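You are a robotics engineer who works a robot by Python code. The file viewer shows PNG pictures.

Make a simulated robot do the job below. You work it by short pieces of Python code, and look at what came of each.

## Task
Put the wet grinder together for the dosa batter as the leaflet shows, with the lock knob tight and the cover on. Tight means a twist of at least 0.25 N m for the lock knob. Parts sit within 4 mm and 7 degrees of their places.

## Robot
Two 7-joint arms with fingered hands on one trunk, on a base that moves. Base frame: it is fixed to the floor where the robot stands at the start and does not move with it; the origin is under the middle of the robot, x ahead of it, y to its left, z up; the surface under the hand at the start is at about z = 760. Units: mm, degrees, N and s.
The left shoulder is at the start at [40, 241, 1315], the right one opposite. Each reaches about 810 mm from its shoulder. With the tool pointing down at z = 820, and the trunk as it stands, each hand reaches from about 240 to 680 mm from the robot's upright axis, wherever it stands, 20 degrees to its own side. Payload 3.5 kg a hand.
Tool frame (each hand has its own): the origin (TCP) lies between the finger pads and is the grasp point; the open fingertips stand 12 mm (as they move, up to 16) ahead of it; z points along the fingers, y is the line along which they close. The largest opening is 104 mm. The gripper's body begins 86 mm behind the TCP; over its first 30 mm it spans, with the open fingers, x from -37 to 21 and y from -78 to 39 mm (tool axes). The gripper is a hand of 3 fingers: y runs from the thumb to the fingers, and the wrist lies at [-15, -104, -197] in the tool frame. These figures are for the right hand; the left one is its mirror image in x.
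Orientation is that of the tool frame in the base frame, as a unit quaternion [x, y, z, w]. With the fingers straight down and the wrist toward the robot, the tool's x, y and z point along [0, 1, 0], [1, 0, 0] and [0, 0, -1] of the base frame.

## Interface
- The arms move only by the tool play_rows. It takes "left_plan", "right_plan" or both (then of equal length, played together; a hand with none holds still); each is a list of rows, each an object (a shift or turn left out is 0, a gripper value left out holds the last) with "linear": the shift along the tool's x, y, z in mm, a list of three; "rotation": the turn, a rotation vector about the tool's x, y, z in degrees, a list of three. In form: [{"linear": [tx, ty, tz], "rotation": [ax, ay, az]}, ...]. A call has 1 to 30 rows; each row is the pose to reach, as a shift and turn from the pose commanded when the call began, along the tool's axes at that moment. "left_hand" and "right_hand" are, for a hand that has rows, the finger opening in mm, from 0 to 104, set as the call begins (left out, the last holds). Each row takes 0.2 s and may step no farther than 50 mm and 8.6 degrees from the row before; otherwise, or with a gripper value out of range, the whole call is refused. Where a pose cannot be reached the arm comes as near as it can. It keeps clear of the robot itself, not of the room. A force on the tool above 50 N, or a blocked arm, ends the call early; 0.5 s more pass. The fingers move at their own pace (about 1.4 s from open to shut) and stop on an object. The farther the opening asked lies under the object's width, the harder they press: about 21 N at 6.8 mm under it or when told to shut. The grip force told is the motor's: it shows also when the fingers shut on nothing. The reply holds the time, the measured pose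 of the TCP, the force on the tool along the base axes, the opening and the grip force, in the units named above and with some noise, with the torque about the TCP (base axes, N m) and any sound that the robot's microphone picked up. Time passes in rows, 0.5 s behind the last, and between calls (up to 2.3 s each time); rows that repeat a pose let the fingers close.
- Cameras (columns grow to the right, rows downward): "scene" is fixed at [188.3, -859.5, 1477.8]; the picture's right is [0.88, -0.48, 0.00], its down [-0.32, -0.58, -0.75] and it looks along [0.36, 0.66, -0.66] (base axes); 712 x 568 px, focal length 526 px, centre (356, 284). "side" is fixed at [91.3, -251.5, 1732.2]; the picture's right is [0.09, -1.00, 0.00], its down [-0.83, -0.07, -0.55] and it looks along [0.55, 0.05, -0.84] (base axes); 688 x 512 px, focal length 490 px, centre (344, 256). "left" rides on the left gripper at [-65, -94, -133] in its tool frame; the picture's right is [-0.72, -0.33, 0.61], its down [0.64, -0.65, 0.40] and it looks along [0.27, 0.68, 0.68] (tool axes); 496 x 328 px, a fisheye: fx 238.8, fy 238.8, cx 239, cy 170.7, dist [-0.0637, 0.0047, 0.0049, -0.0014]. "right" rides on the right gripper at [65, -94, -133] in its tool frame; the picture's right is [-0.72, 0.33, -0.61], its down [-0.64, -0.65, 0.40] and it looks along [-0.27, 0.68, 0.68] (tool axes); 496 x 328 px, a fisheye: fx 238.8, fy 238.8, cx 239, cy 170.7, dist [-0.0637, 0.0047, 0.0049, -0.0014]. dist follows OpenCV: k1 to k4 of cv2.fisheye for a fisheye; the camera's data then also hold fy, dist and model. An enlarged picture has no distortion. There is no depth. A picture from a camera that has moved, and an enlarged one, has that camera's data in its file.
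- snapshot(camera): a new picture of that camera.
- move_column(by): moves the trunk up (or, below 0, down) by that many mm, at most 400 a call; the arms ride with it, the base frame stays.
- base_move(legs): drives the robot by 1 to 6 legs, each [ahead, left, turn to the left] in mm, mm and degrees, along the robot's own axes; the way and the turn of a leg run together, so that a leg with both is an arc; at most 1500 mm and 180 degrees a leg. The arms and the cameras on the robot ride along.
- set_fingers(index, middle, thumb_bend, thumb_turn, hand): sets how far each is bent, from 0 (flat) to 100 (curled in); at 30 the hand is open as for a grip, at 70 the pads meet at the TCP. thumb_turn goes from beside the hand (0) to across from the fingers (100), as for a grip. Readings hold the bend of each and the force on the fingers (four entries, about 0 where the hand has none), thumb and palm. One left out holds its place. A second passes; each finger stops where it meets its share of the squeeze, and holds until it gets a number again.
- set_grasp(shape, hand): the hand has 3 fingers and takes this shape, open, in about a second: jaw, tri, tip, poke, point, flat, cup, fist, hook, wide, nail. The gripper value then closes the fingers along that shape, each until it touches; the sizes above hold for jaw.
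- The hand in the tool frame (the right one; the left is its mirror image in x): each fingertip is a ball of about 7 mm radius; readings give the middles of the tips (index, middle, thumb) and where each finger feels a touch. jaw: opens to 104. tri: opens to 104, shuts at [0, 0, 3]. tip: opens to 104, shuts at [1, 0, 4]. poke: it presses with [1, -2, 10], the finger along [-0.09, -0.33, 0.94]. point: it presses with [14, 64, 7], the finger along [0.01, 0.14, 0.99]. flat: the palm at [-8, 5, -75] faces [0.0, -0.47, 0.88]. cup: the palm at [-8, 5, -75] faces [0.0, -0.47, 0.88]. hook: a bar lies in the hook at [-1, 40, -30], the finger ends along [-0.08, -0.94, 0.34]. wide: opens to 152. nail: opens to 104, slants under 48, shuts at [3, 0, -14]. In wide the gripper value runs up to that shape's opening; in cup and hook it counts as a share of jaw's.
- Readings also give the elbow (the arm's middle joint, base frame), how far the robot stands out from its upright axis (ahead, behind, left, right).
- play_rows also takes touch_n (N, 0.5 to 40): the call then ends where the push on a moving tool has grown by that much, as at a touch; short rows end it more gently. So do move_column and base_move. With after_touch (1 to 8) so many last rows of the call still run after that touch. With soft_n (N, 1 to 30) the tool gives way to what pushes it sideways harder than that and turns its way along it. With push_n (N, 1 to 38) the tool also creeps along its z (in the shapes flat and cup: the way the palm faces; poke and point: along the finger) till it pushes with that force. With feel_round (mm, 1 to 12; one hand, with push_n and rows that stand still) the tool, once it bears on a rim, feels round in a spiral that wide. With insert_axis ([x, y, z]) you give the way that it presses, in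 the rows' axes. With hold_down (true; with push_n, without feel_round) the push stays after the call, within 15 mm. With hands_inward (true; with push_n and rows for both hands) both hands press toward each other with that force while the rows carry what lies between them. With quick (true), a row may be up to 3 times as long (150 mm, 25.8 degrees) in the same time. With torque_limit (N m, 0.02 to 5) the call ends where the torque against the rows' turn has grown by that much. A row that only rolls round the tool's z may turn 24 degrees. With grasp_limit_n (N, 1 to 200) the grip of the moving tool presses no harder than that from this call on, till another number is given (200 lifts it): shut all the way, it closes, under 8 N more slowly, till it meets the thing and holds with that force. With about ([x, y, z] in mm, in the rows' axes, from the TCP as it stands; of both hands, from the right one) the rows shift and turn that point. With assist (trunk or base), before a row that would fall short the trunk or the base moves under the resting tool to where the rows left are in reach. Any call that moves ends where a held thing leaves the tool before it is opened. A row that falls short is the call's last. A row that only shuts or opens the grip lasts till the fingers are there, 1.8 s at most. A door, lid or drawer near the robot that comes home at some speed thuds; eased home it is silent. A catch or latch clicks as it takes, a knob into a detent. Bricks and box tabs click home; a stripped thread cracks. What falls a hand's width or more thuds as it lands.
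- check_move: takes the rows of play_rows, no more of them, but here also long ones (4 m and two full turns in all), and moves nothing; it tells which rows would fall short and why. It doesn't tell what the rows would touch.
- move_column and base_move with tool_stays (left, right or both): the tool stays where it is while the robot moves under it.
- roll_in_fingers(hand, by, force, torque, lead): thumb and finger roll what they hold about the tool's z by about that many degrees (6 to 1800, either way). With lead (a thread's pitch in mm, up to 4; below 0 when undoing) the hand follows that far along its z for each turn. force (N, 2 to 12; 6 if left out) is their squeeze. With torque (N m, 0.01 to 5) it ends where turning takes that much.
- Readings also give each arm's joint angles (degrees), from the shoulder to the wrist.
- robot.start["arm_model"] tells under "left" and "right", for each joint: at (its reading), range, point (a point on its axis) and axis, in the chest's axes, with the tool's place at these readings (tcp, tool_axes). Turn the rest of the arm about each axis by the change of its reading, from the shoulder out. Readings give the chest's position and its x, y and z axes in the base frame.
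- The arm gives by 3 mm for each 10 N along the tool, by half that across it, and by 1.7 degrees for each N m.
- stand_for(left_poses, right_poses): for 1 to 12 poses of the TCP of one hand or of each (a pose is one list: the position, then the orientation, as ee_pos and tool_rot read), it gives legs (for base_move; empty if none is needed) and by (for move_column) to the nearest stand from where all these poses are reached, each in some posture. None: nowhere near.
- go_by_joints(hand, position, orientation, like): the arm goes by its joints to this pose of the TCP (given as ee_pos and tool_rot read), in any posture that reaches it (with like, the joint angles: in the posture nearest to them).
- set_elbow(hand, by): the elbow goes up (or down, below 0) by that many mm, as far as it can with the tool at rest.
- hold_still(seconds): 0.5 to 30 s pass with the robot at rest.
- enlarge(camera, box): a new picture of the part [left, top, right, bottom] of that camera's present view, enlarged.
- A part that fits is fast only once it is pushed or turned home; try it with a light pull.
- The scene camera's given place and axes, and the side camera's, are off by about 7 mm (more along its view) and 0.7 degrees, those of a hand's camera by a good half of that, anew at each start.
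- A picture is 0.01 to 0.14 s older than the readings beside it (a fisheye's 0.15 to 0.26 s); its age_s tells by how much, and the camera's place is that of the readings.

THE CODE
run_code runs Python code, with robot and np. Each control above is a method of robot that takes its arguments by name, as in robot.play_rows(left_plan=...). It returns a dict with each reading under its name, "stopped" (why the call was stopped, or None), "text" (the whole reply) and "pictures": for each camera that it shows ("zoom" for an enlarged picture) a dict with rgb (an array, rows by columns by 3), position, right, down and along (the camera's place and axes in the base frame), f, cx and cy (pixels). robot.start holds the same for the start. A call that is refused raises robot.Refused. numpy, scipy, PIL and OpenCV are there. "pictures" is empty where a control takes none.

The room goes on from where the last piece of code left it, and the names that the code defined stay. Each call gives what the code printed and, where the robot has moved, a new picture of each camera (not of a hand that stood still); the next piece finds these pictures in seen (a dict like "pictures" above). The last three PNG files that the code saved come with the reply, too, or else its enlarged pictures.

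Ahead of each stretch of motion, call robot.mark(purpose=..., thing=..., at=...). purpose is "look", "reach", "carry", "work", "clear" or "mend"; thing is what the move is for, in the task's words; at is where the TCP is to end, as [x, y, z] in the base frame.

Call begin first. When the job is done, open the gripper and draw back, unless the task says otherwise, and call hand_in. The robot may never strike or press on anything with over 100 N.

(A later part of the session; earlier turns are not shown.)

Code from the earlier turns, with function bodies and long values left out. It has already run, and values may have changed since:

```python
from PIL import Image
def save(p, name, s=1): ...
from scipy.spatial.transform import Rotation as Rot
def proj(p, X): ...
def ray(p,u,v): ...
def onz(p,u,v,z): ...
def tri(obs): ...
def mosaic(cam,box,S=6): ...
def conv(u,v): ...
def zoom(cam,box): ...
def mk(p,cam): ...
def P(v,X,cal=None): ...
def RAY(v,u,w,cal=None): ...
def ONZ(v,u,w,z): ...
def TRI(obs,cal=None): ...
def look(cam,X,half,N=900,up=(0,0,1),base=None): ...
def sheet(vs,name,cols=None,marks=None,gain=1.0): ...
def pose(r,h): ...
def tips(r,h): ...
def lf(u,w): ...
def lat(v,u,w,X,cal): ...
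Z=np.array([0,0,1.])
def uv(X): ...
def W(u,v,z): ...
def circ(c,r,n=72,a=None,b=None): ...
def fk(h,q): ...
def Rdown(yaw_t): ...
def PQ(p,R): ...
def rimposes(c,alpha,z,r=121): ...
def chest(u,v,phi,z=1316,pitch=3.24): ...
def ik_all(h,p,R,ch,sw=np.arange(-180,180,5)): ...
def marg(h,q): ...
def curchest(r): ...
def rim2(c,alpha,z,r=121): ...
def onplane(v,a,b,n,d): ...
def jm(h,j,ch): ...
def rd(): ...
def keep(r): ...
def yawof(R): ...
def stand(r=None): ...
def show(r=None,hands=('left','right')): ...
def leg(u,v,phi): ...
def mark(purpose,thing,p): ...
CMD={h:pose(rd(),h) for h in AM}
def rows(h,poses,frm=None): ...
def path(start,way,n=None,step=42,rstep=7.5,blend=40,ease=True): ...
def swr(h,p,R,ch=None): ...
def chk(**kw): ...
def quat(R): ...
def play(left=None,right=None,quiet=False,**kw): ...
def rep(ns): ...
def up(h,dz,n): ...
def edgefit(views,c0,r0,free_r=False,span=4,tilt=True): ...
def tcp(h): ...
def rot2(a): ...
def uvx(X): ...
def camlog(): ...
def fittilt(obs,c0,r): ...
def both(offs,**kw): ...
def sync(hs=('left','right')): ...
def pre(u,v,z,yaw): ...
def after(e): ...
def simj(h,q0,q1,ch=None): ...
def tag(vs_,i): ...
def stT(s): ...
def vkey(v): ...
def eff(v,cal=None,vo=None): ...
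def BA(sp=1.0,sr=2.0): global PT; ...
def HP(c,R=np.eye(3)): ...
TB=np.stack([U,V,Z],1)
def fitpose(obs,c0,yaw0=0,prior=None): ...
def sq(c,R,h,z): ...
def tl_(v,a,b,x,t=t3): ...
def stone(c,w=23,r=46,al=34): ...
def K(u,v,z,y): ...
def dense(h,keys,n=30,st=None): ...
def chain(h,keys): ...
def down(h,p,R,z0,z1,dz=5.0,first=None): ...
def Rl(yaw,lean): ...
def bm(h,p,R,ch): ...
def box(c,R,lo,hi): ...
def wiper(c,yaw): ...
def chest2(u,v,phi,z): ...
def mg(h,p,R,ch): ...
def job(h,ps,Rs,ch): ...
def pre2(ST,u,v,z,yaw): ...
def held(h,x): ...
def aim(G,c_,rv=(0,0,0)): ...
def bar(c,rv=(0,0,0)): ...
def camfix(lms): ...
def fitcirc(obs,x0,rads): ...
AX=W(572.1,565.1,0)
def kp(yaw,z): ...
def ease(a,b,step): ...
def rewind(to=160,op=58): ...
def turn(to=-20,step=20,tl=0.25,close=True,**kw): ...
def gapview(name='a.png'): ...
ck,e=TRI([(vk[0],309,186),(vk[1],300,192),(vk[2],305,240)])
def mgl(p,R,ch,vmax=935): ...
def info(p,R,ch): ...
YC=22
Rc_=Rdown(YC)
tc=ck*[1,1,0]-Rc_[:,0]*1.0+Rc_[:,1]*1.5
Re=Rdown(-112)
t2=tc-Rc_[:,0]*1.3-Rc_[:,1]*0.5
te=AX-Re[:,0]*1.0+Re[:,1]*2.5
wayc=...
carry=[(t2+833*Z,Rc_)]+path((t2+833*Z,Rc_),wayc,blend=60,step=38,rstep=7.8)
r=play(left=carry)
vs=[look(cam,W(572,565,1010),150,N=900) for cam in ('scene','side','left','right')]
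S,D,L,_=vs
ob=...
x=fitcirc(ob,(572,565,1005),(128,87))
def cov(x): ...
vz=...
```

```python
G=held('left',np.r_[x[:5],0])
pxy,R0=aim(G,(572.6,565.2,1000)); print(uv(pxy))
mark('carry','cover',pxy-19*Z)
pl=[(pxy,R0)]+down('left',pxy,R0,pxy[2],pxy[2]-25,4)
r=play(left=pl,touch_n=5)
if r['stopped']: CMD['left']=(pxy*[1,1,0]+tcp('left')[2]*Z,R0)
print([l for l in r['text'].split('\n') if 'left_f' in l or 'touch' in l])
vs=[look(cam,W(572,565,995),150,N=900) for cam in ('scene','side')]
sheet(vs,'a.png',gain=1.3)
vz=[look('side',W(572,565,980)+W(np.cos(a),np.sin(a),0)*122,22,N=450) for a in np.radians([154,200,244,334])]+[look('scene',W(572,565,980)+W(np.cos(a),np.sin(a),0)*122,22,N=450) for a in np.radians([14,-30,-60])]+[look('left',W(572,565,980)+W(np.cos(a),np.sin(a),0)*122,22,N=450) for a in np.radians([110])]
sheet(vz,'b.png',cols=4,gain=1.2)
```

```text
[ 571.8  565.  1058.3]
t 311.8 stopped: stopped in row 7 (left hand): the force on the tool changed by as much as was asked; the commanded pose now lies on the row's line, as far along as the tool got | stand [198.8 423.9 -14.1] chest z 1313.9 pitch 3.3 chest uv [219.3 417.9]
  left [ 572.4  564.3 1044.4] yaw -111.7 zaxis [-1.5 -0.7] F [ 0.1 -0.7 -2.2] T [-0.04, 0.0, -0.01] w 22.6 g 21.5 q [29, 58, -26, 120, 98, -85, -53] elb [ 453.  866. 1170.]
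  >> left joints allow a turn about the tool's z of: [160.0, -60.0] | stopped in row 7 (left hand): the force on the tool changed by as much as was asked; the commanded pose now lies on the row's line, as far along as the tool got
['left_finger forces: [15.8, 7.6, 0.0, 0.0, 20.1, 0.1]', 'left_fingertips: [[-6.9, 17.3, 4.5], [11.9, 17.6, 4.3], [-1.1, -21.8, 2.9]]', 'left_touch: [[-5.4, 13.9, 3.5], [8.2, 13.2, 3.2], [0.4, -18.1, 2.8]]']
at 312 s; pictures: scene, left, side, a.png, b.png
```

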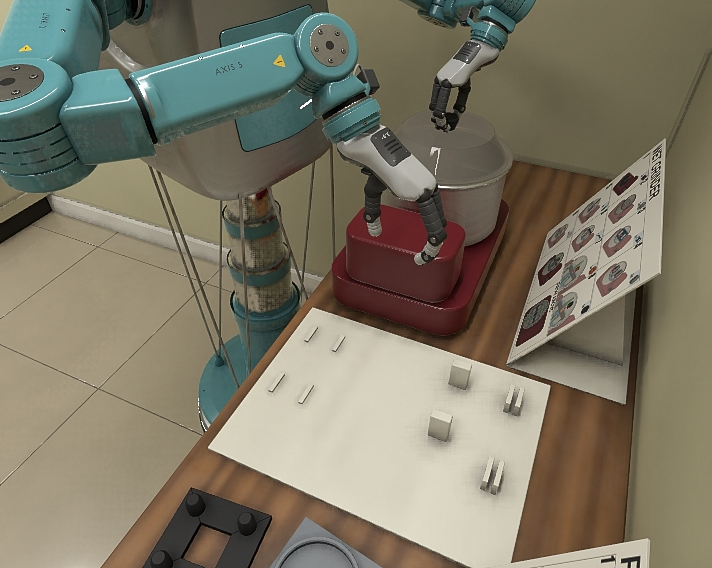

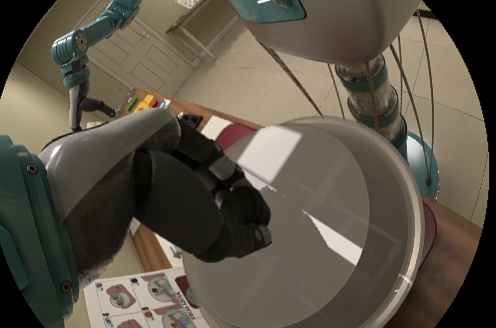

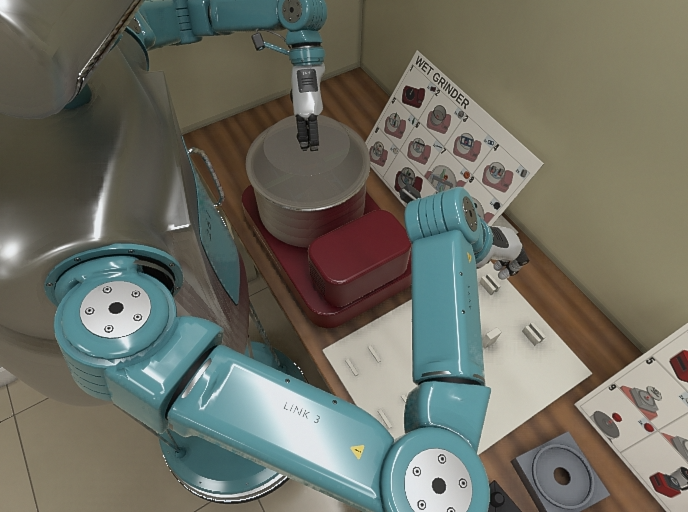

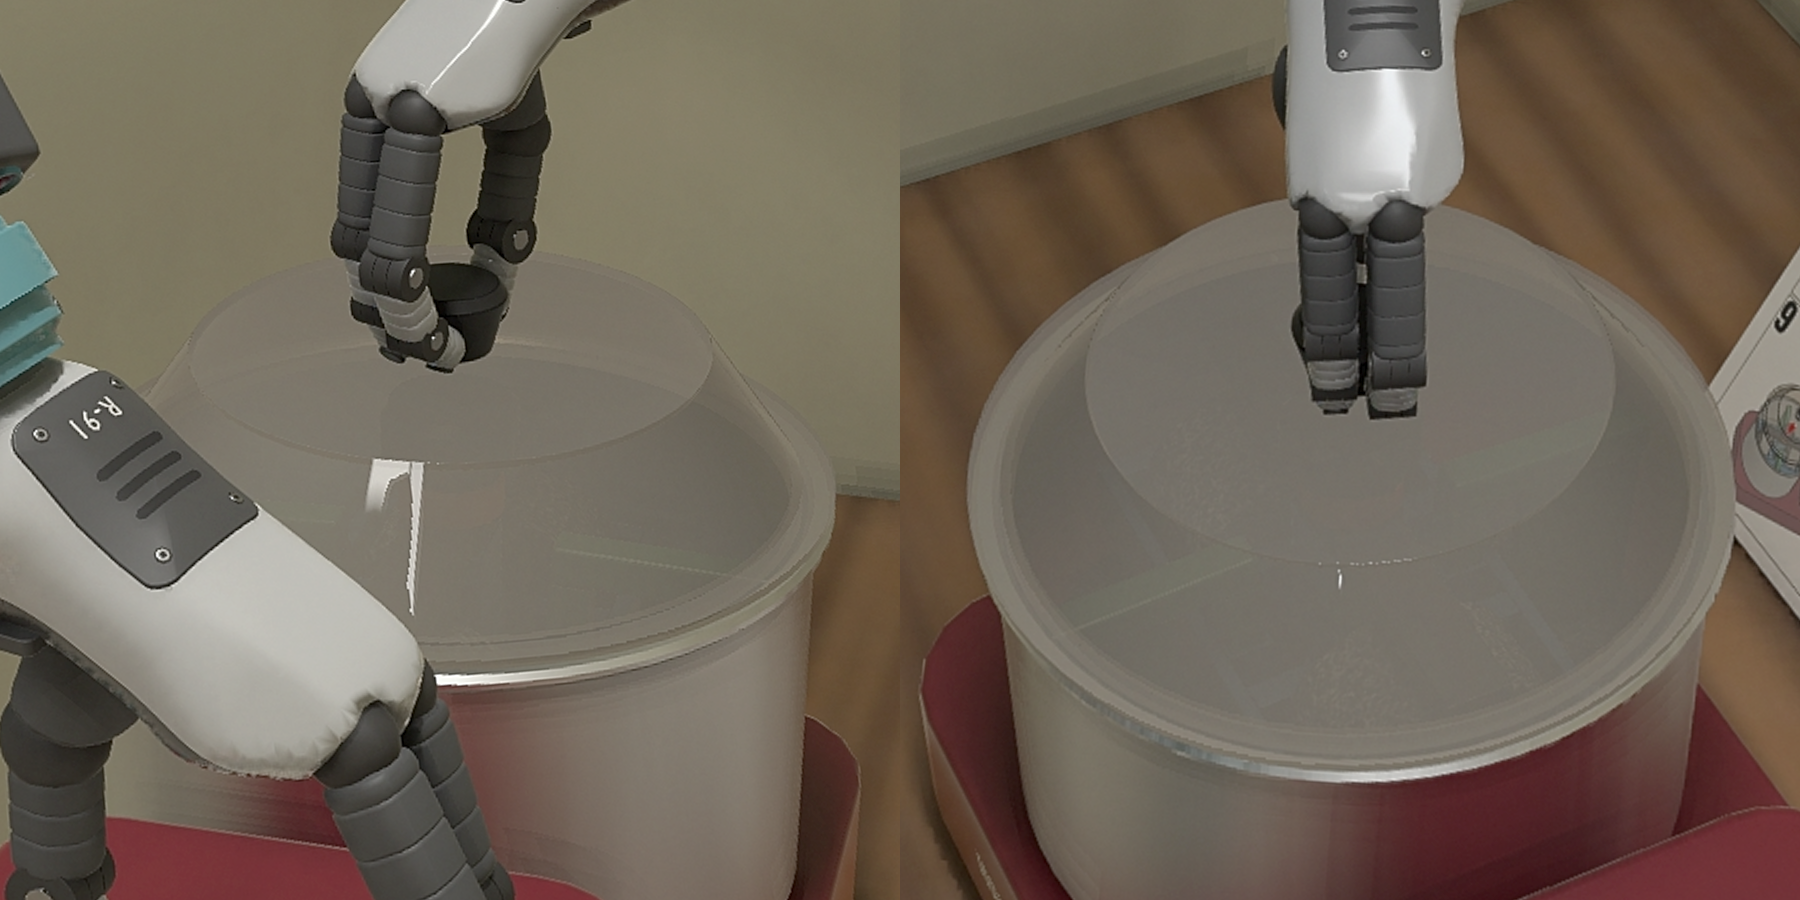

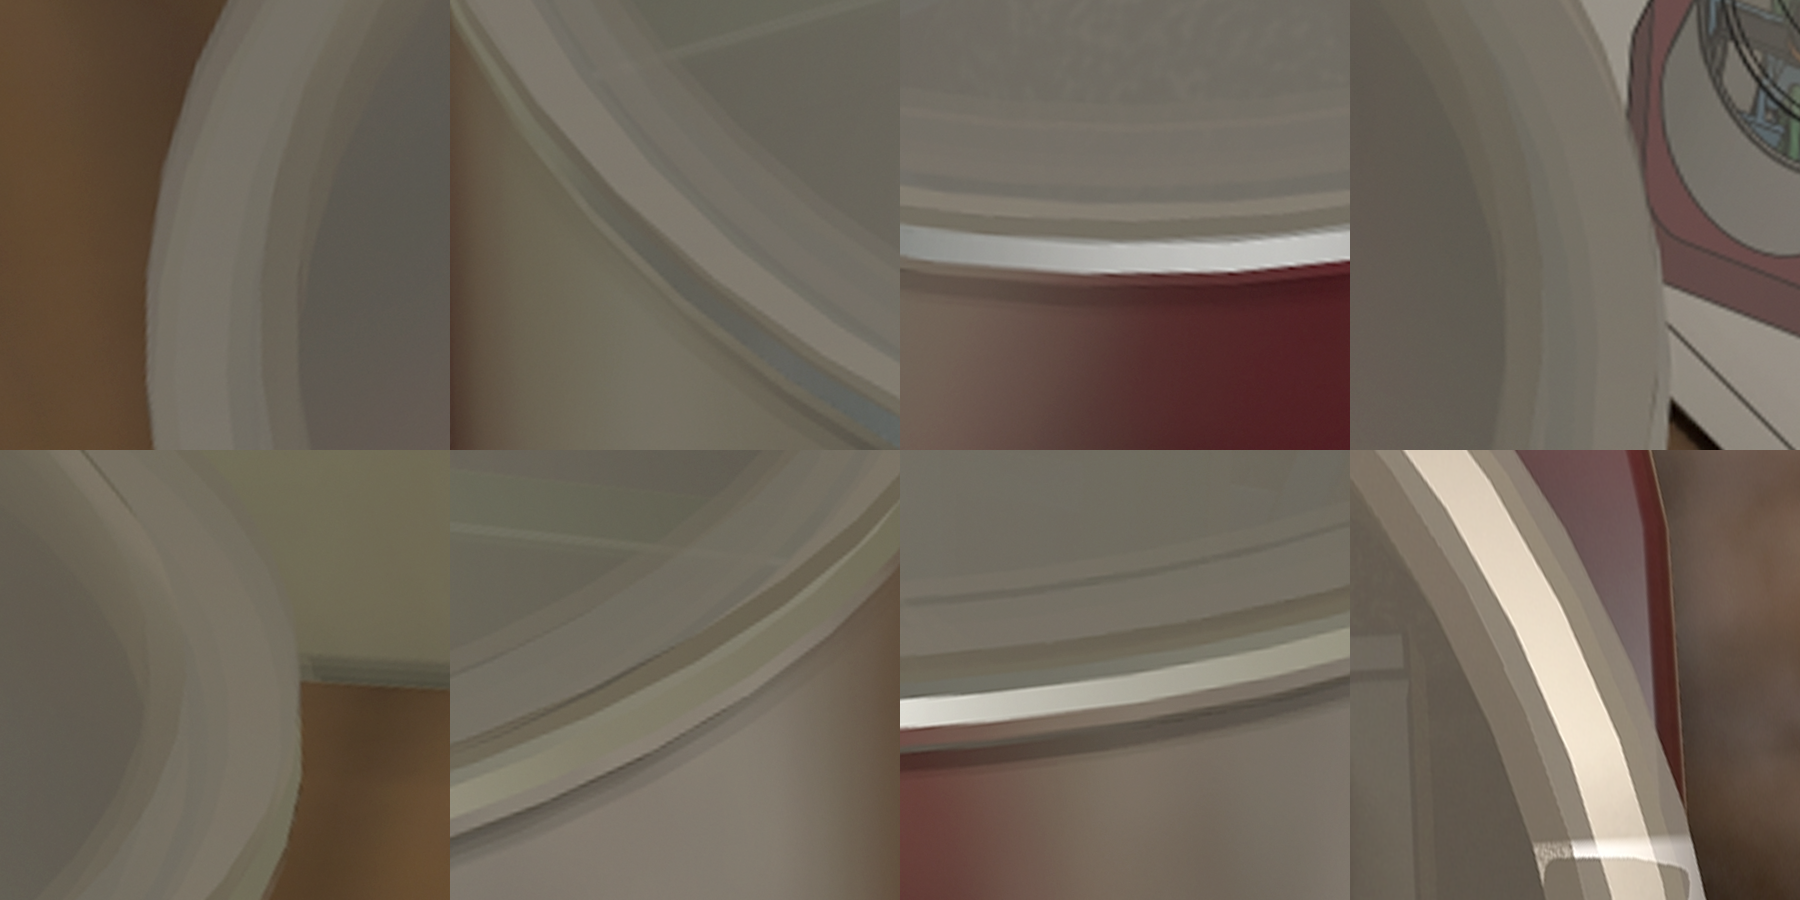

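```python
p0,R0=CMD['left']
mark('work','cover',p0-4*Z)
r=play(left=[(p0,R0)]*7,push_n=7)
CMD['left']=(p0*[1,1,0]+(tcp('left')[2]-0.5)*Z,R0)
print([l for l in r['text'].split('\n') if 'left_f' in l or 'touch' in l or 'mean' in l])
vs=[look(cam,W(572,565,995),150,N=900) for cam in ('scene','side')]
sheet(vs,'a.png',gain=1.3)
vz=[look('side',W(572,565,980)+W(np.cos(a),np.sin(a),0)*122,22,N=450) for a in np.radians([154,200,244,334])]+[look('scene',W(572,565,980)+W(np.cos(a),np.sin(a),0)*122,22,N=450) for a in np.radians([14,-30,-60])]+[look('left',W(572,565,980)+W(np.cos(a),np.sin(a),0)*122,22,N=450) for a in np.radians([110])]
sheet(vz,'b.png',cols=4,gain=1.2)
```

```text
t 313.4 stopped: None | stand [198.8 423.9 -14.1] chest z 1313.1 pitch 3.3 chest uv [220.  417.3]
  left [ 572.8  565.3 1043.2] yaw -111.9 zaxis [-1.8 -0.6] F [ 0.1 -1.4  5.3] T [0.16, -0.04, 0.0] w 20.9 g 20.5 q [29, 58, -26, 120, 98, -85, -53] elb [ 453.  866. 1170.]
  >> left joints allow a turn about the tool's z of: [160.0, -60.0]
['left_mean force: [-1.11, -0.46, 3.72]', 'left_finger forces: [15.4, 7.4, 0.1, 0.0, 23.4, 0.0]', 'left_fingertips: [[-4.9, 17.4, 3.5], [11.8, 16.8, 4.5], [1.2, -22.4, 2.8]]', 'left_touch: [[-5.0, 13.9, 2.5], [10.0, 12.8, 2.7], [1.6, -19.4, 3.5]]', 'right_mean force: [-0.28, 0.23, 0.03]']
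at 313 s; pictures: scene, side, a.png, b.png
```

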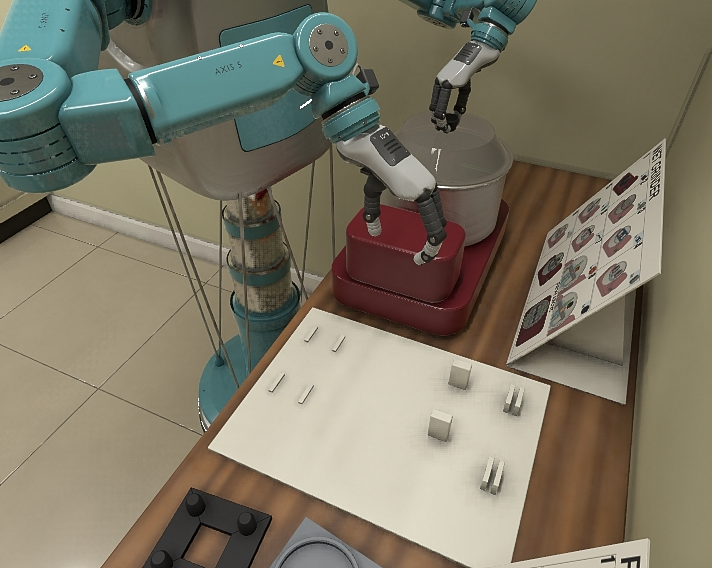

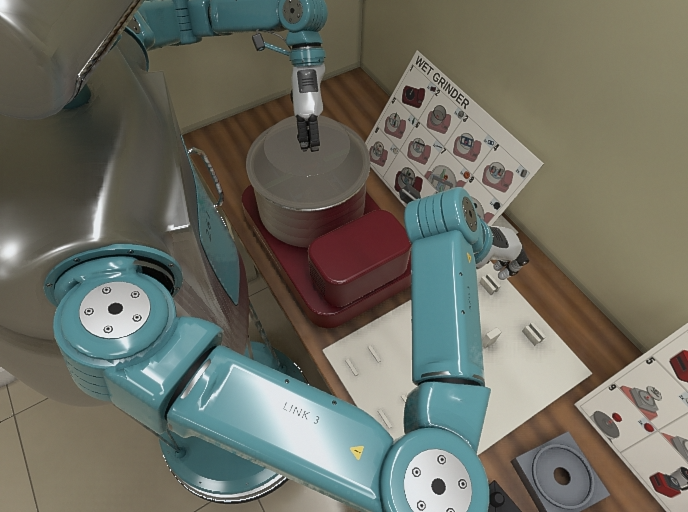

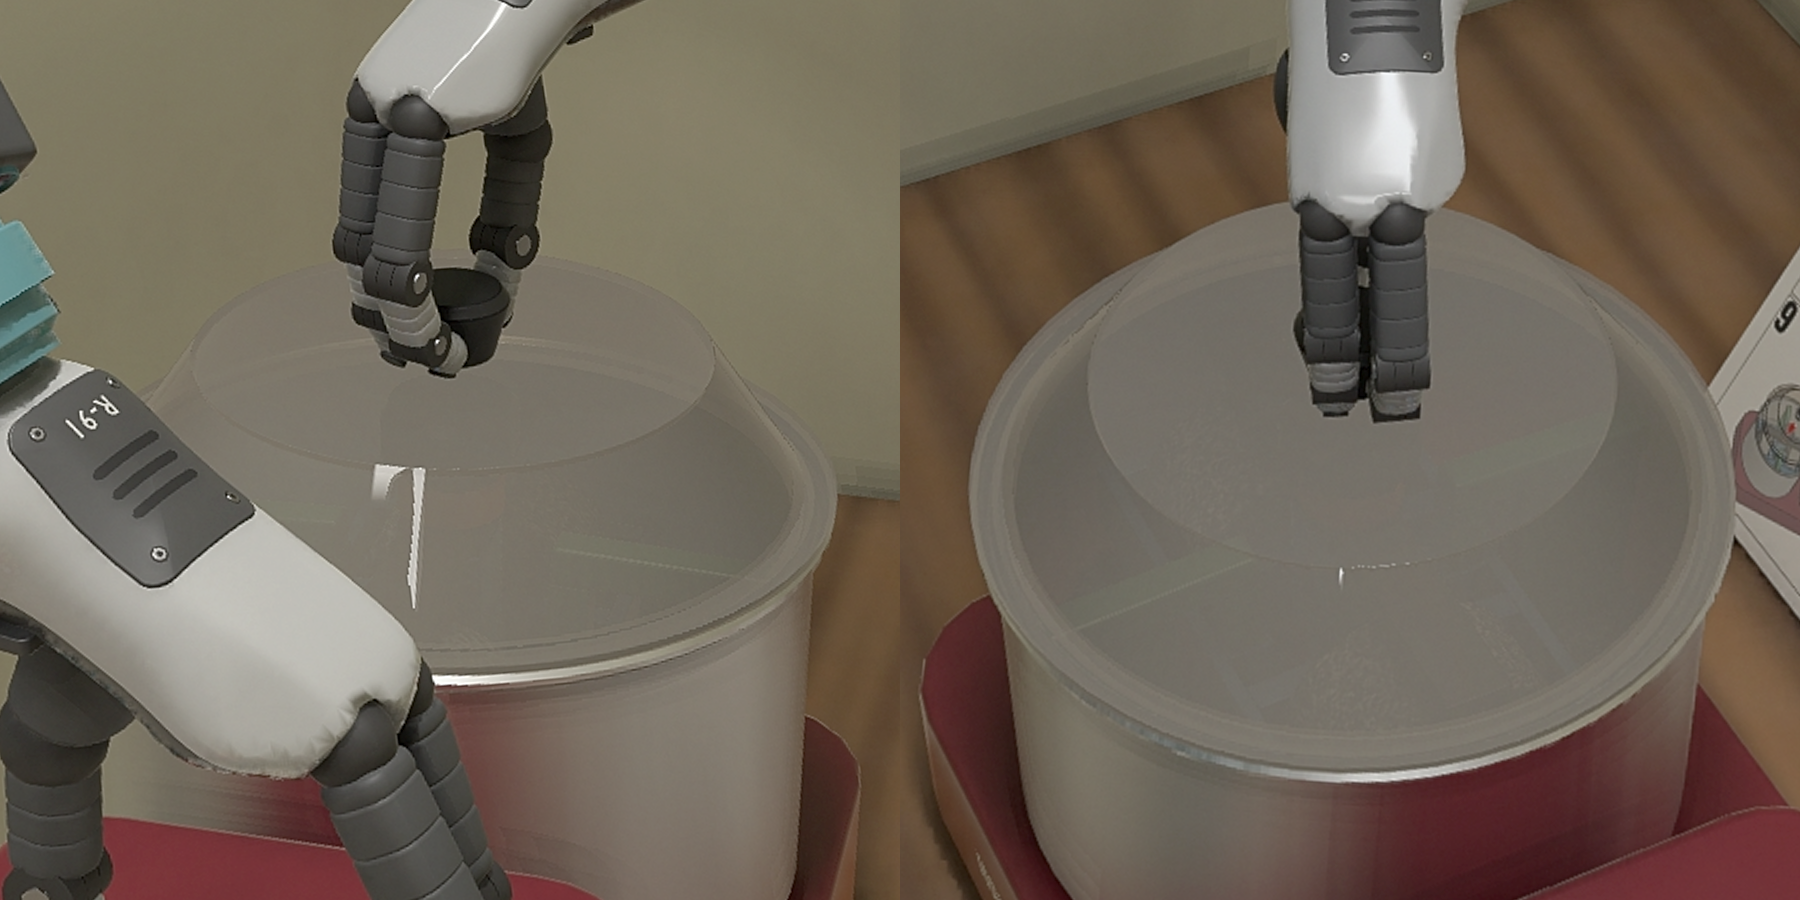

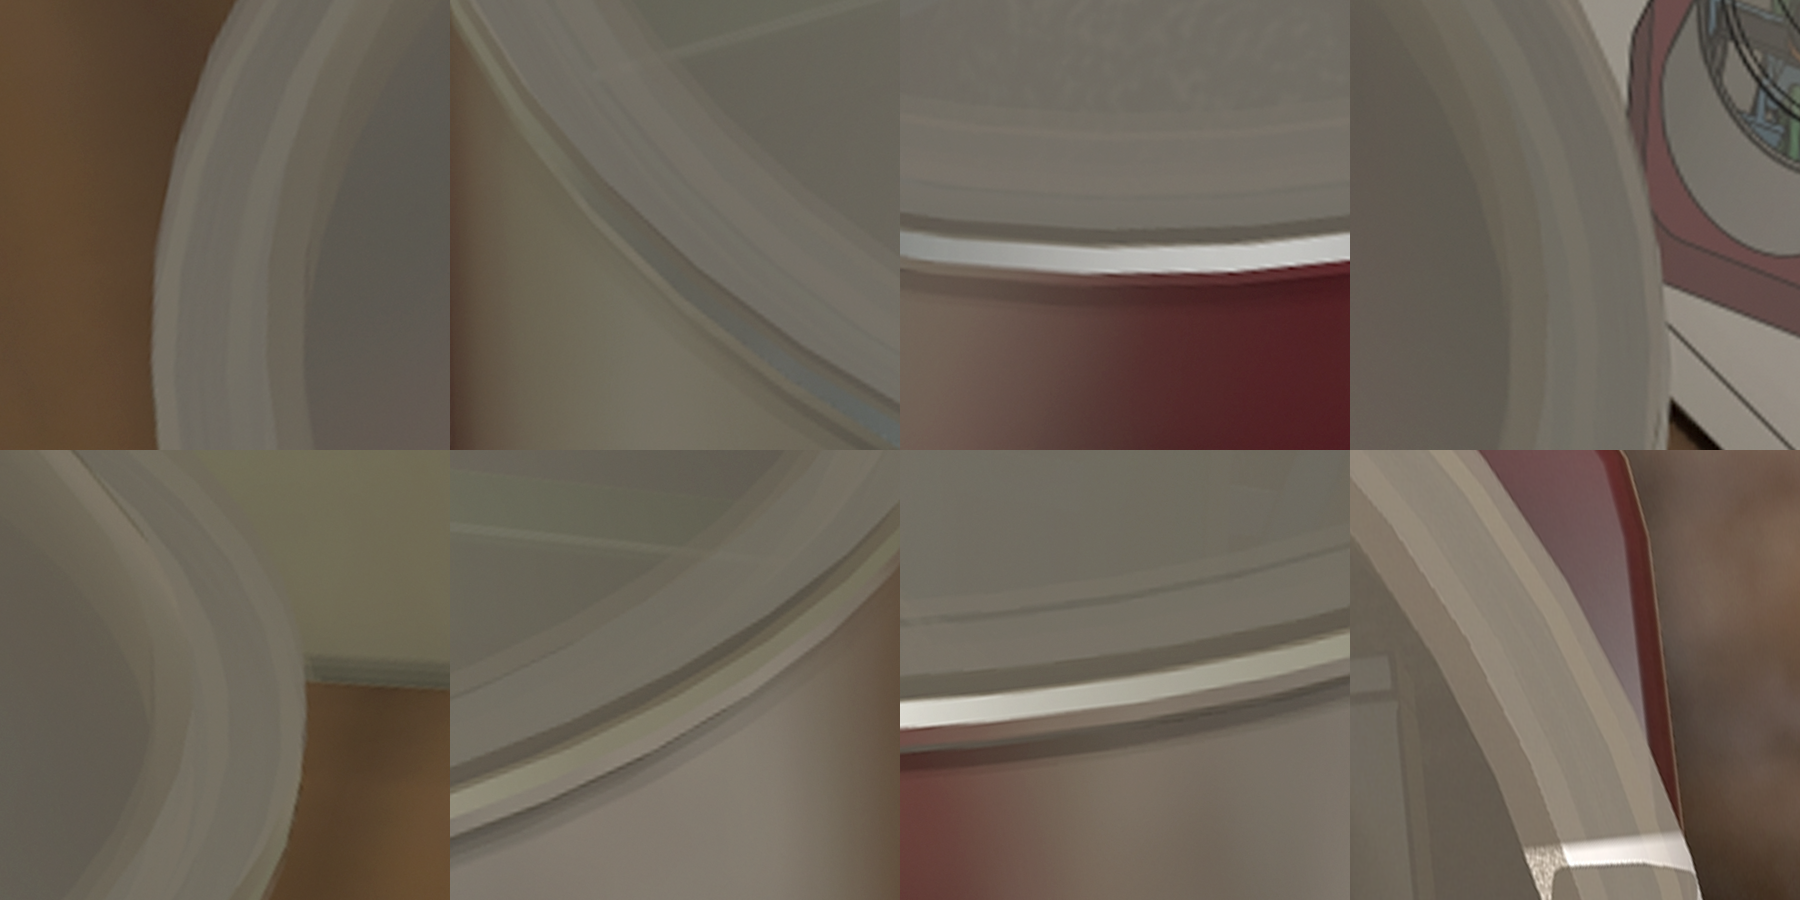

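```python
p0,R0=CMD['left']
end=(W(715,745,1125),Rdown(-72))
pl=[(p0+1*Z,R0),(p0+1*Z,R0),(p0+2*Z,R0),(p0+10*Z,R0)]+path((p0+10*Z,R0),[(p0+W(4,5,62),R0),end],blend=40,step=42)
print([uv(a).round().tolist() for a,b in pl]); chk(left=pl)
mark('clear','cover',end[0])
r=play(left=pl,left_hand=62)
vs=[look(cam,W(572,565,995),150,N=900) for cam in ('scene','side')]
sheet(vs,'a.png',gain=1.3,marks=[np.array([W(572.1,565.1,1040),W(572.1,565.1,1065)])])
```

```text
[[572.0, 565.0, 1044.0], [572.0, 565.0, 1044.0], [572.0, 565.0, 1045.0], [572.0, 565.0, 1053.0], [574.0, 568.0, 1075.0], [590.0, 587.0, 1104.0], [614.0, 618.0, 1110.0], [639.0, 649.0, 1114.0], [663.0, 680.0, 1118.0], [688.0, 711.0, 1121.0], [706.0, 734.0, 1124.0], [715.0, 745.0, 1125.0]]
every row is in reach
t 316.3 stopped: None | stand [198.8 423.9 -14.1] chest z 1313.1 pitch 3.3 chest uv [220.6 417.6]
  left [ 713.   745.6 1124.6] yaw -71.9 zaxis [ 0.1 -0.1] F [ 0.5 -0.4 -1.6] T [-0.01, -0.01, 0.01] w 60.7 g 0.2 q [31, 74, -11, 92, 104, -84, -50] elb [ 434.  912. 1248.]
  >> left joints allow a turn about the tool's z of: [130.0, -50.0]
at 316 s; pictures: scene, left, side, a.png
```

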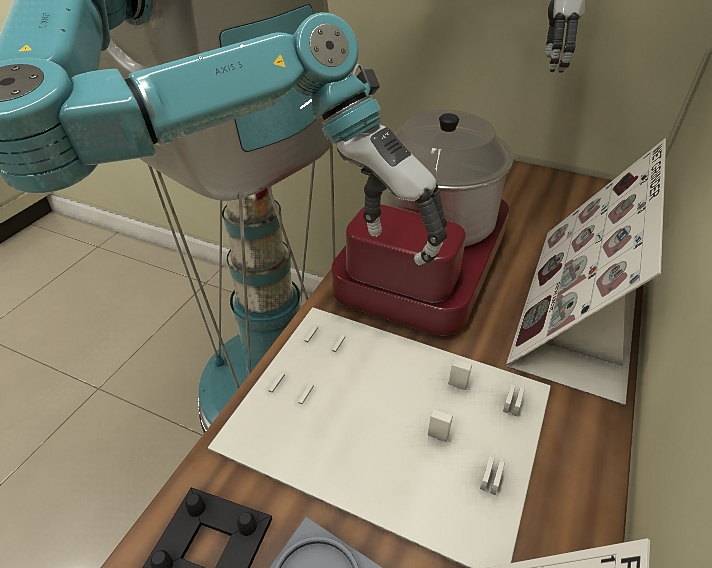

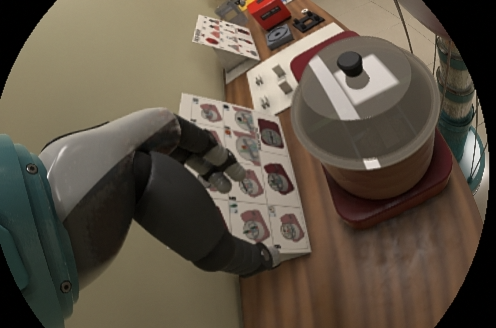

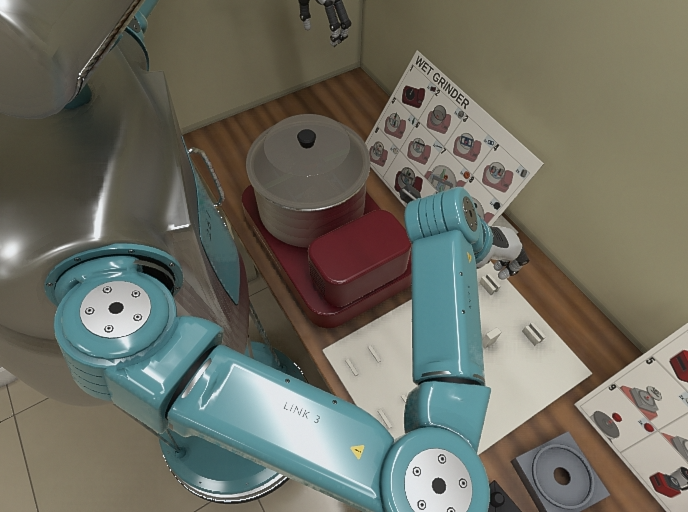

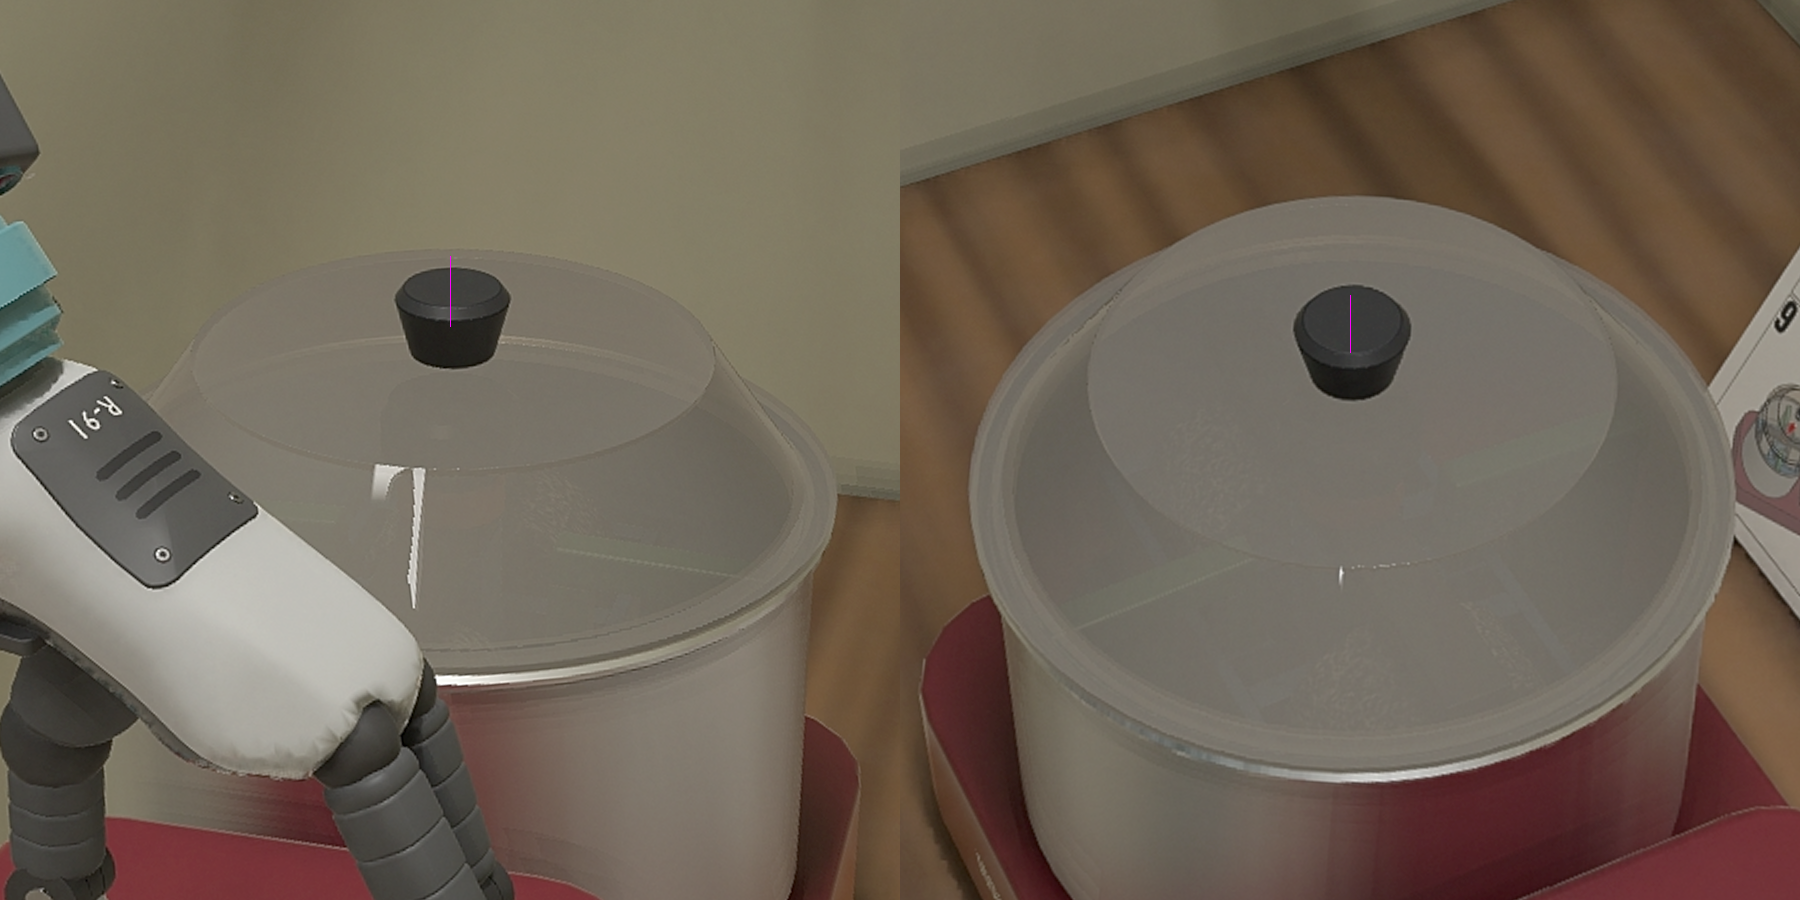

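```python
S,D=vs
X,e=TRI([(S,452,288),(D,452,319)]); print('cover knob top',uv(X),e.round(1))
x=fitcirc([(D,70,487,0,0),(D,835,487,0,0),(D,455,771,0,0),(S,837,495,0,0),(S,460,675,0,0),(D,188,385,1,43),(D,717,385,1,43),(D,455,568,1,43),(D,455,195,1,43),(S,192,357,1,43),(S,715,357,1,43),(S,450,468,1,43),(S,450,249,1,43)],(572,565,985),(128,86))
a=robot.snapshot(camera='side')['pictures']['side']['rgb']; b=robot.start['pictures']['side']['rgb']; c_=robot.snapshot(camera='scene')['pictures']['scene']['rgb']; d=robot.start['pictures']['scene']['rgb']
im=Image.new('RGB',(1424,1080)); im.paste(Image.fromarray(b),(0,0)); im.paste(Image.fromarray(a),(712,0)); im.paste(Image.fromarray(d),(0,512)); im.paste(Image.fromarray(c_),(712,512)); im.save('ov.png')
```

```text
cover knob top [ 572.8  565.3 1054. ] [0.3 0.3]
centre [573.  565.4 988. ] tilt [ 0.9 -0.1] r [128.3  85.3] res [-0.7 -0.5  0.8 -0.7  2.   0.7  0.3 -0.8  0.4  0.   0.6 -2.1 -0.5]
at 316 s; pictures: ov.png
```

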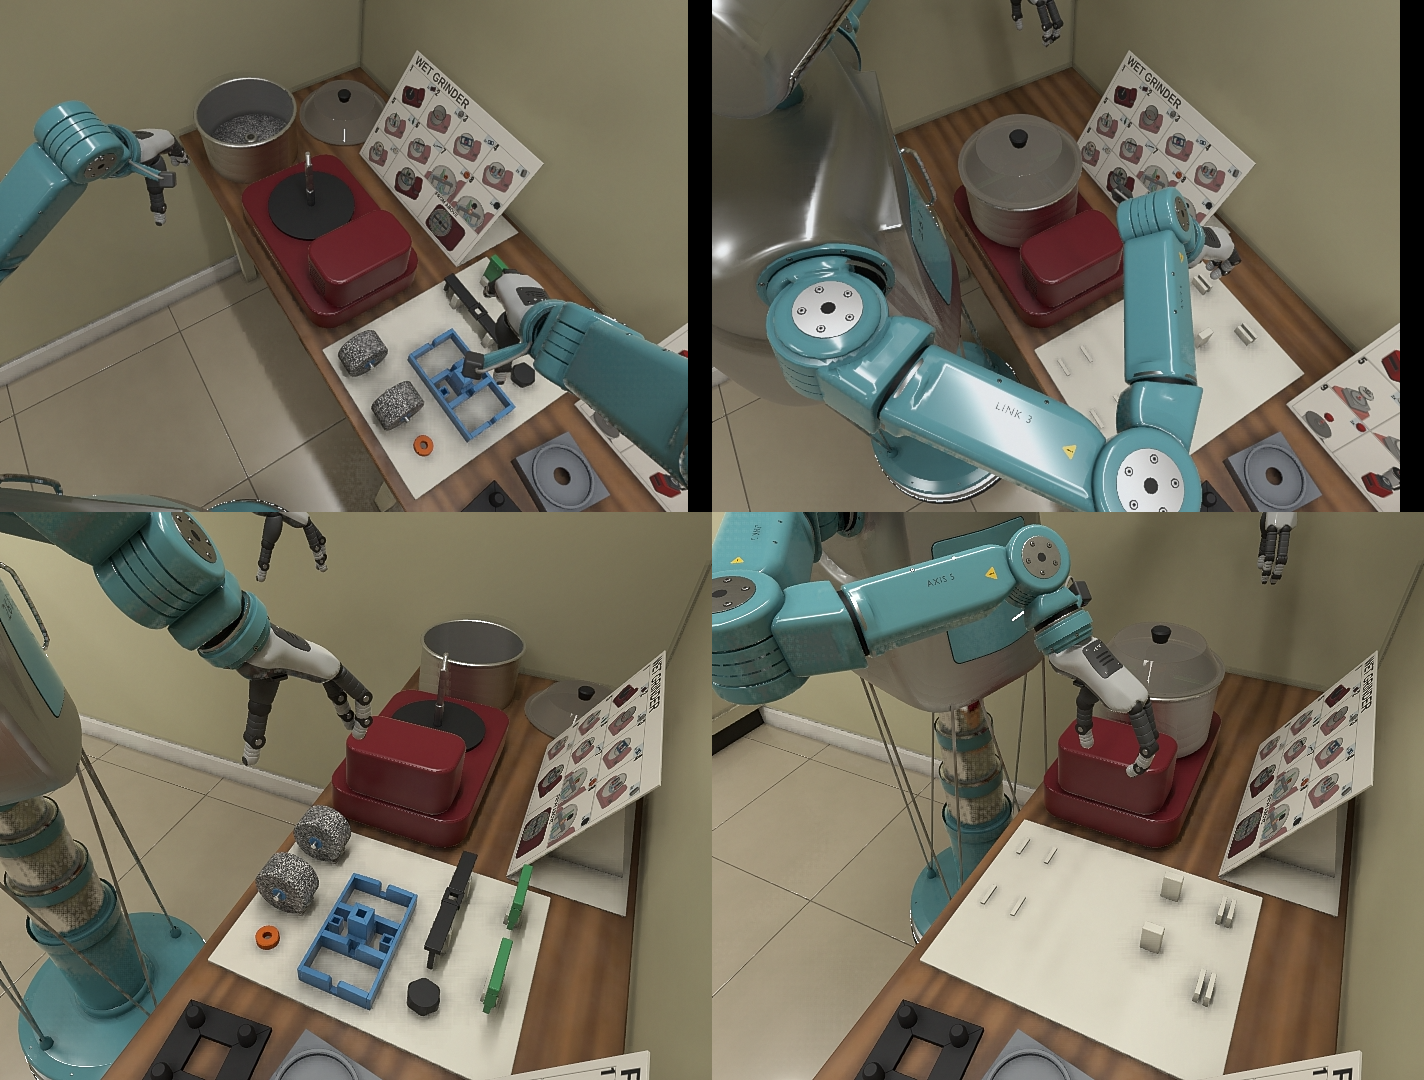

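Request:
hand_in()

```text
Handed in.
```

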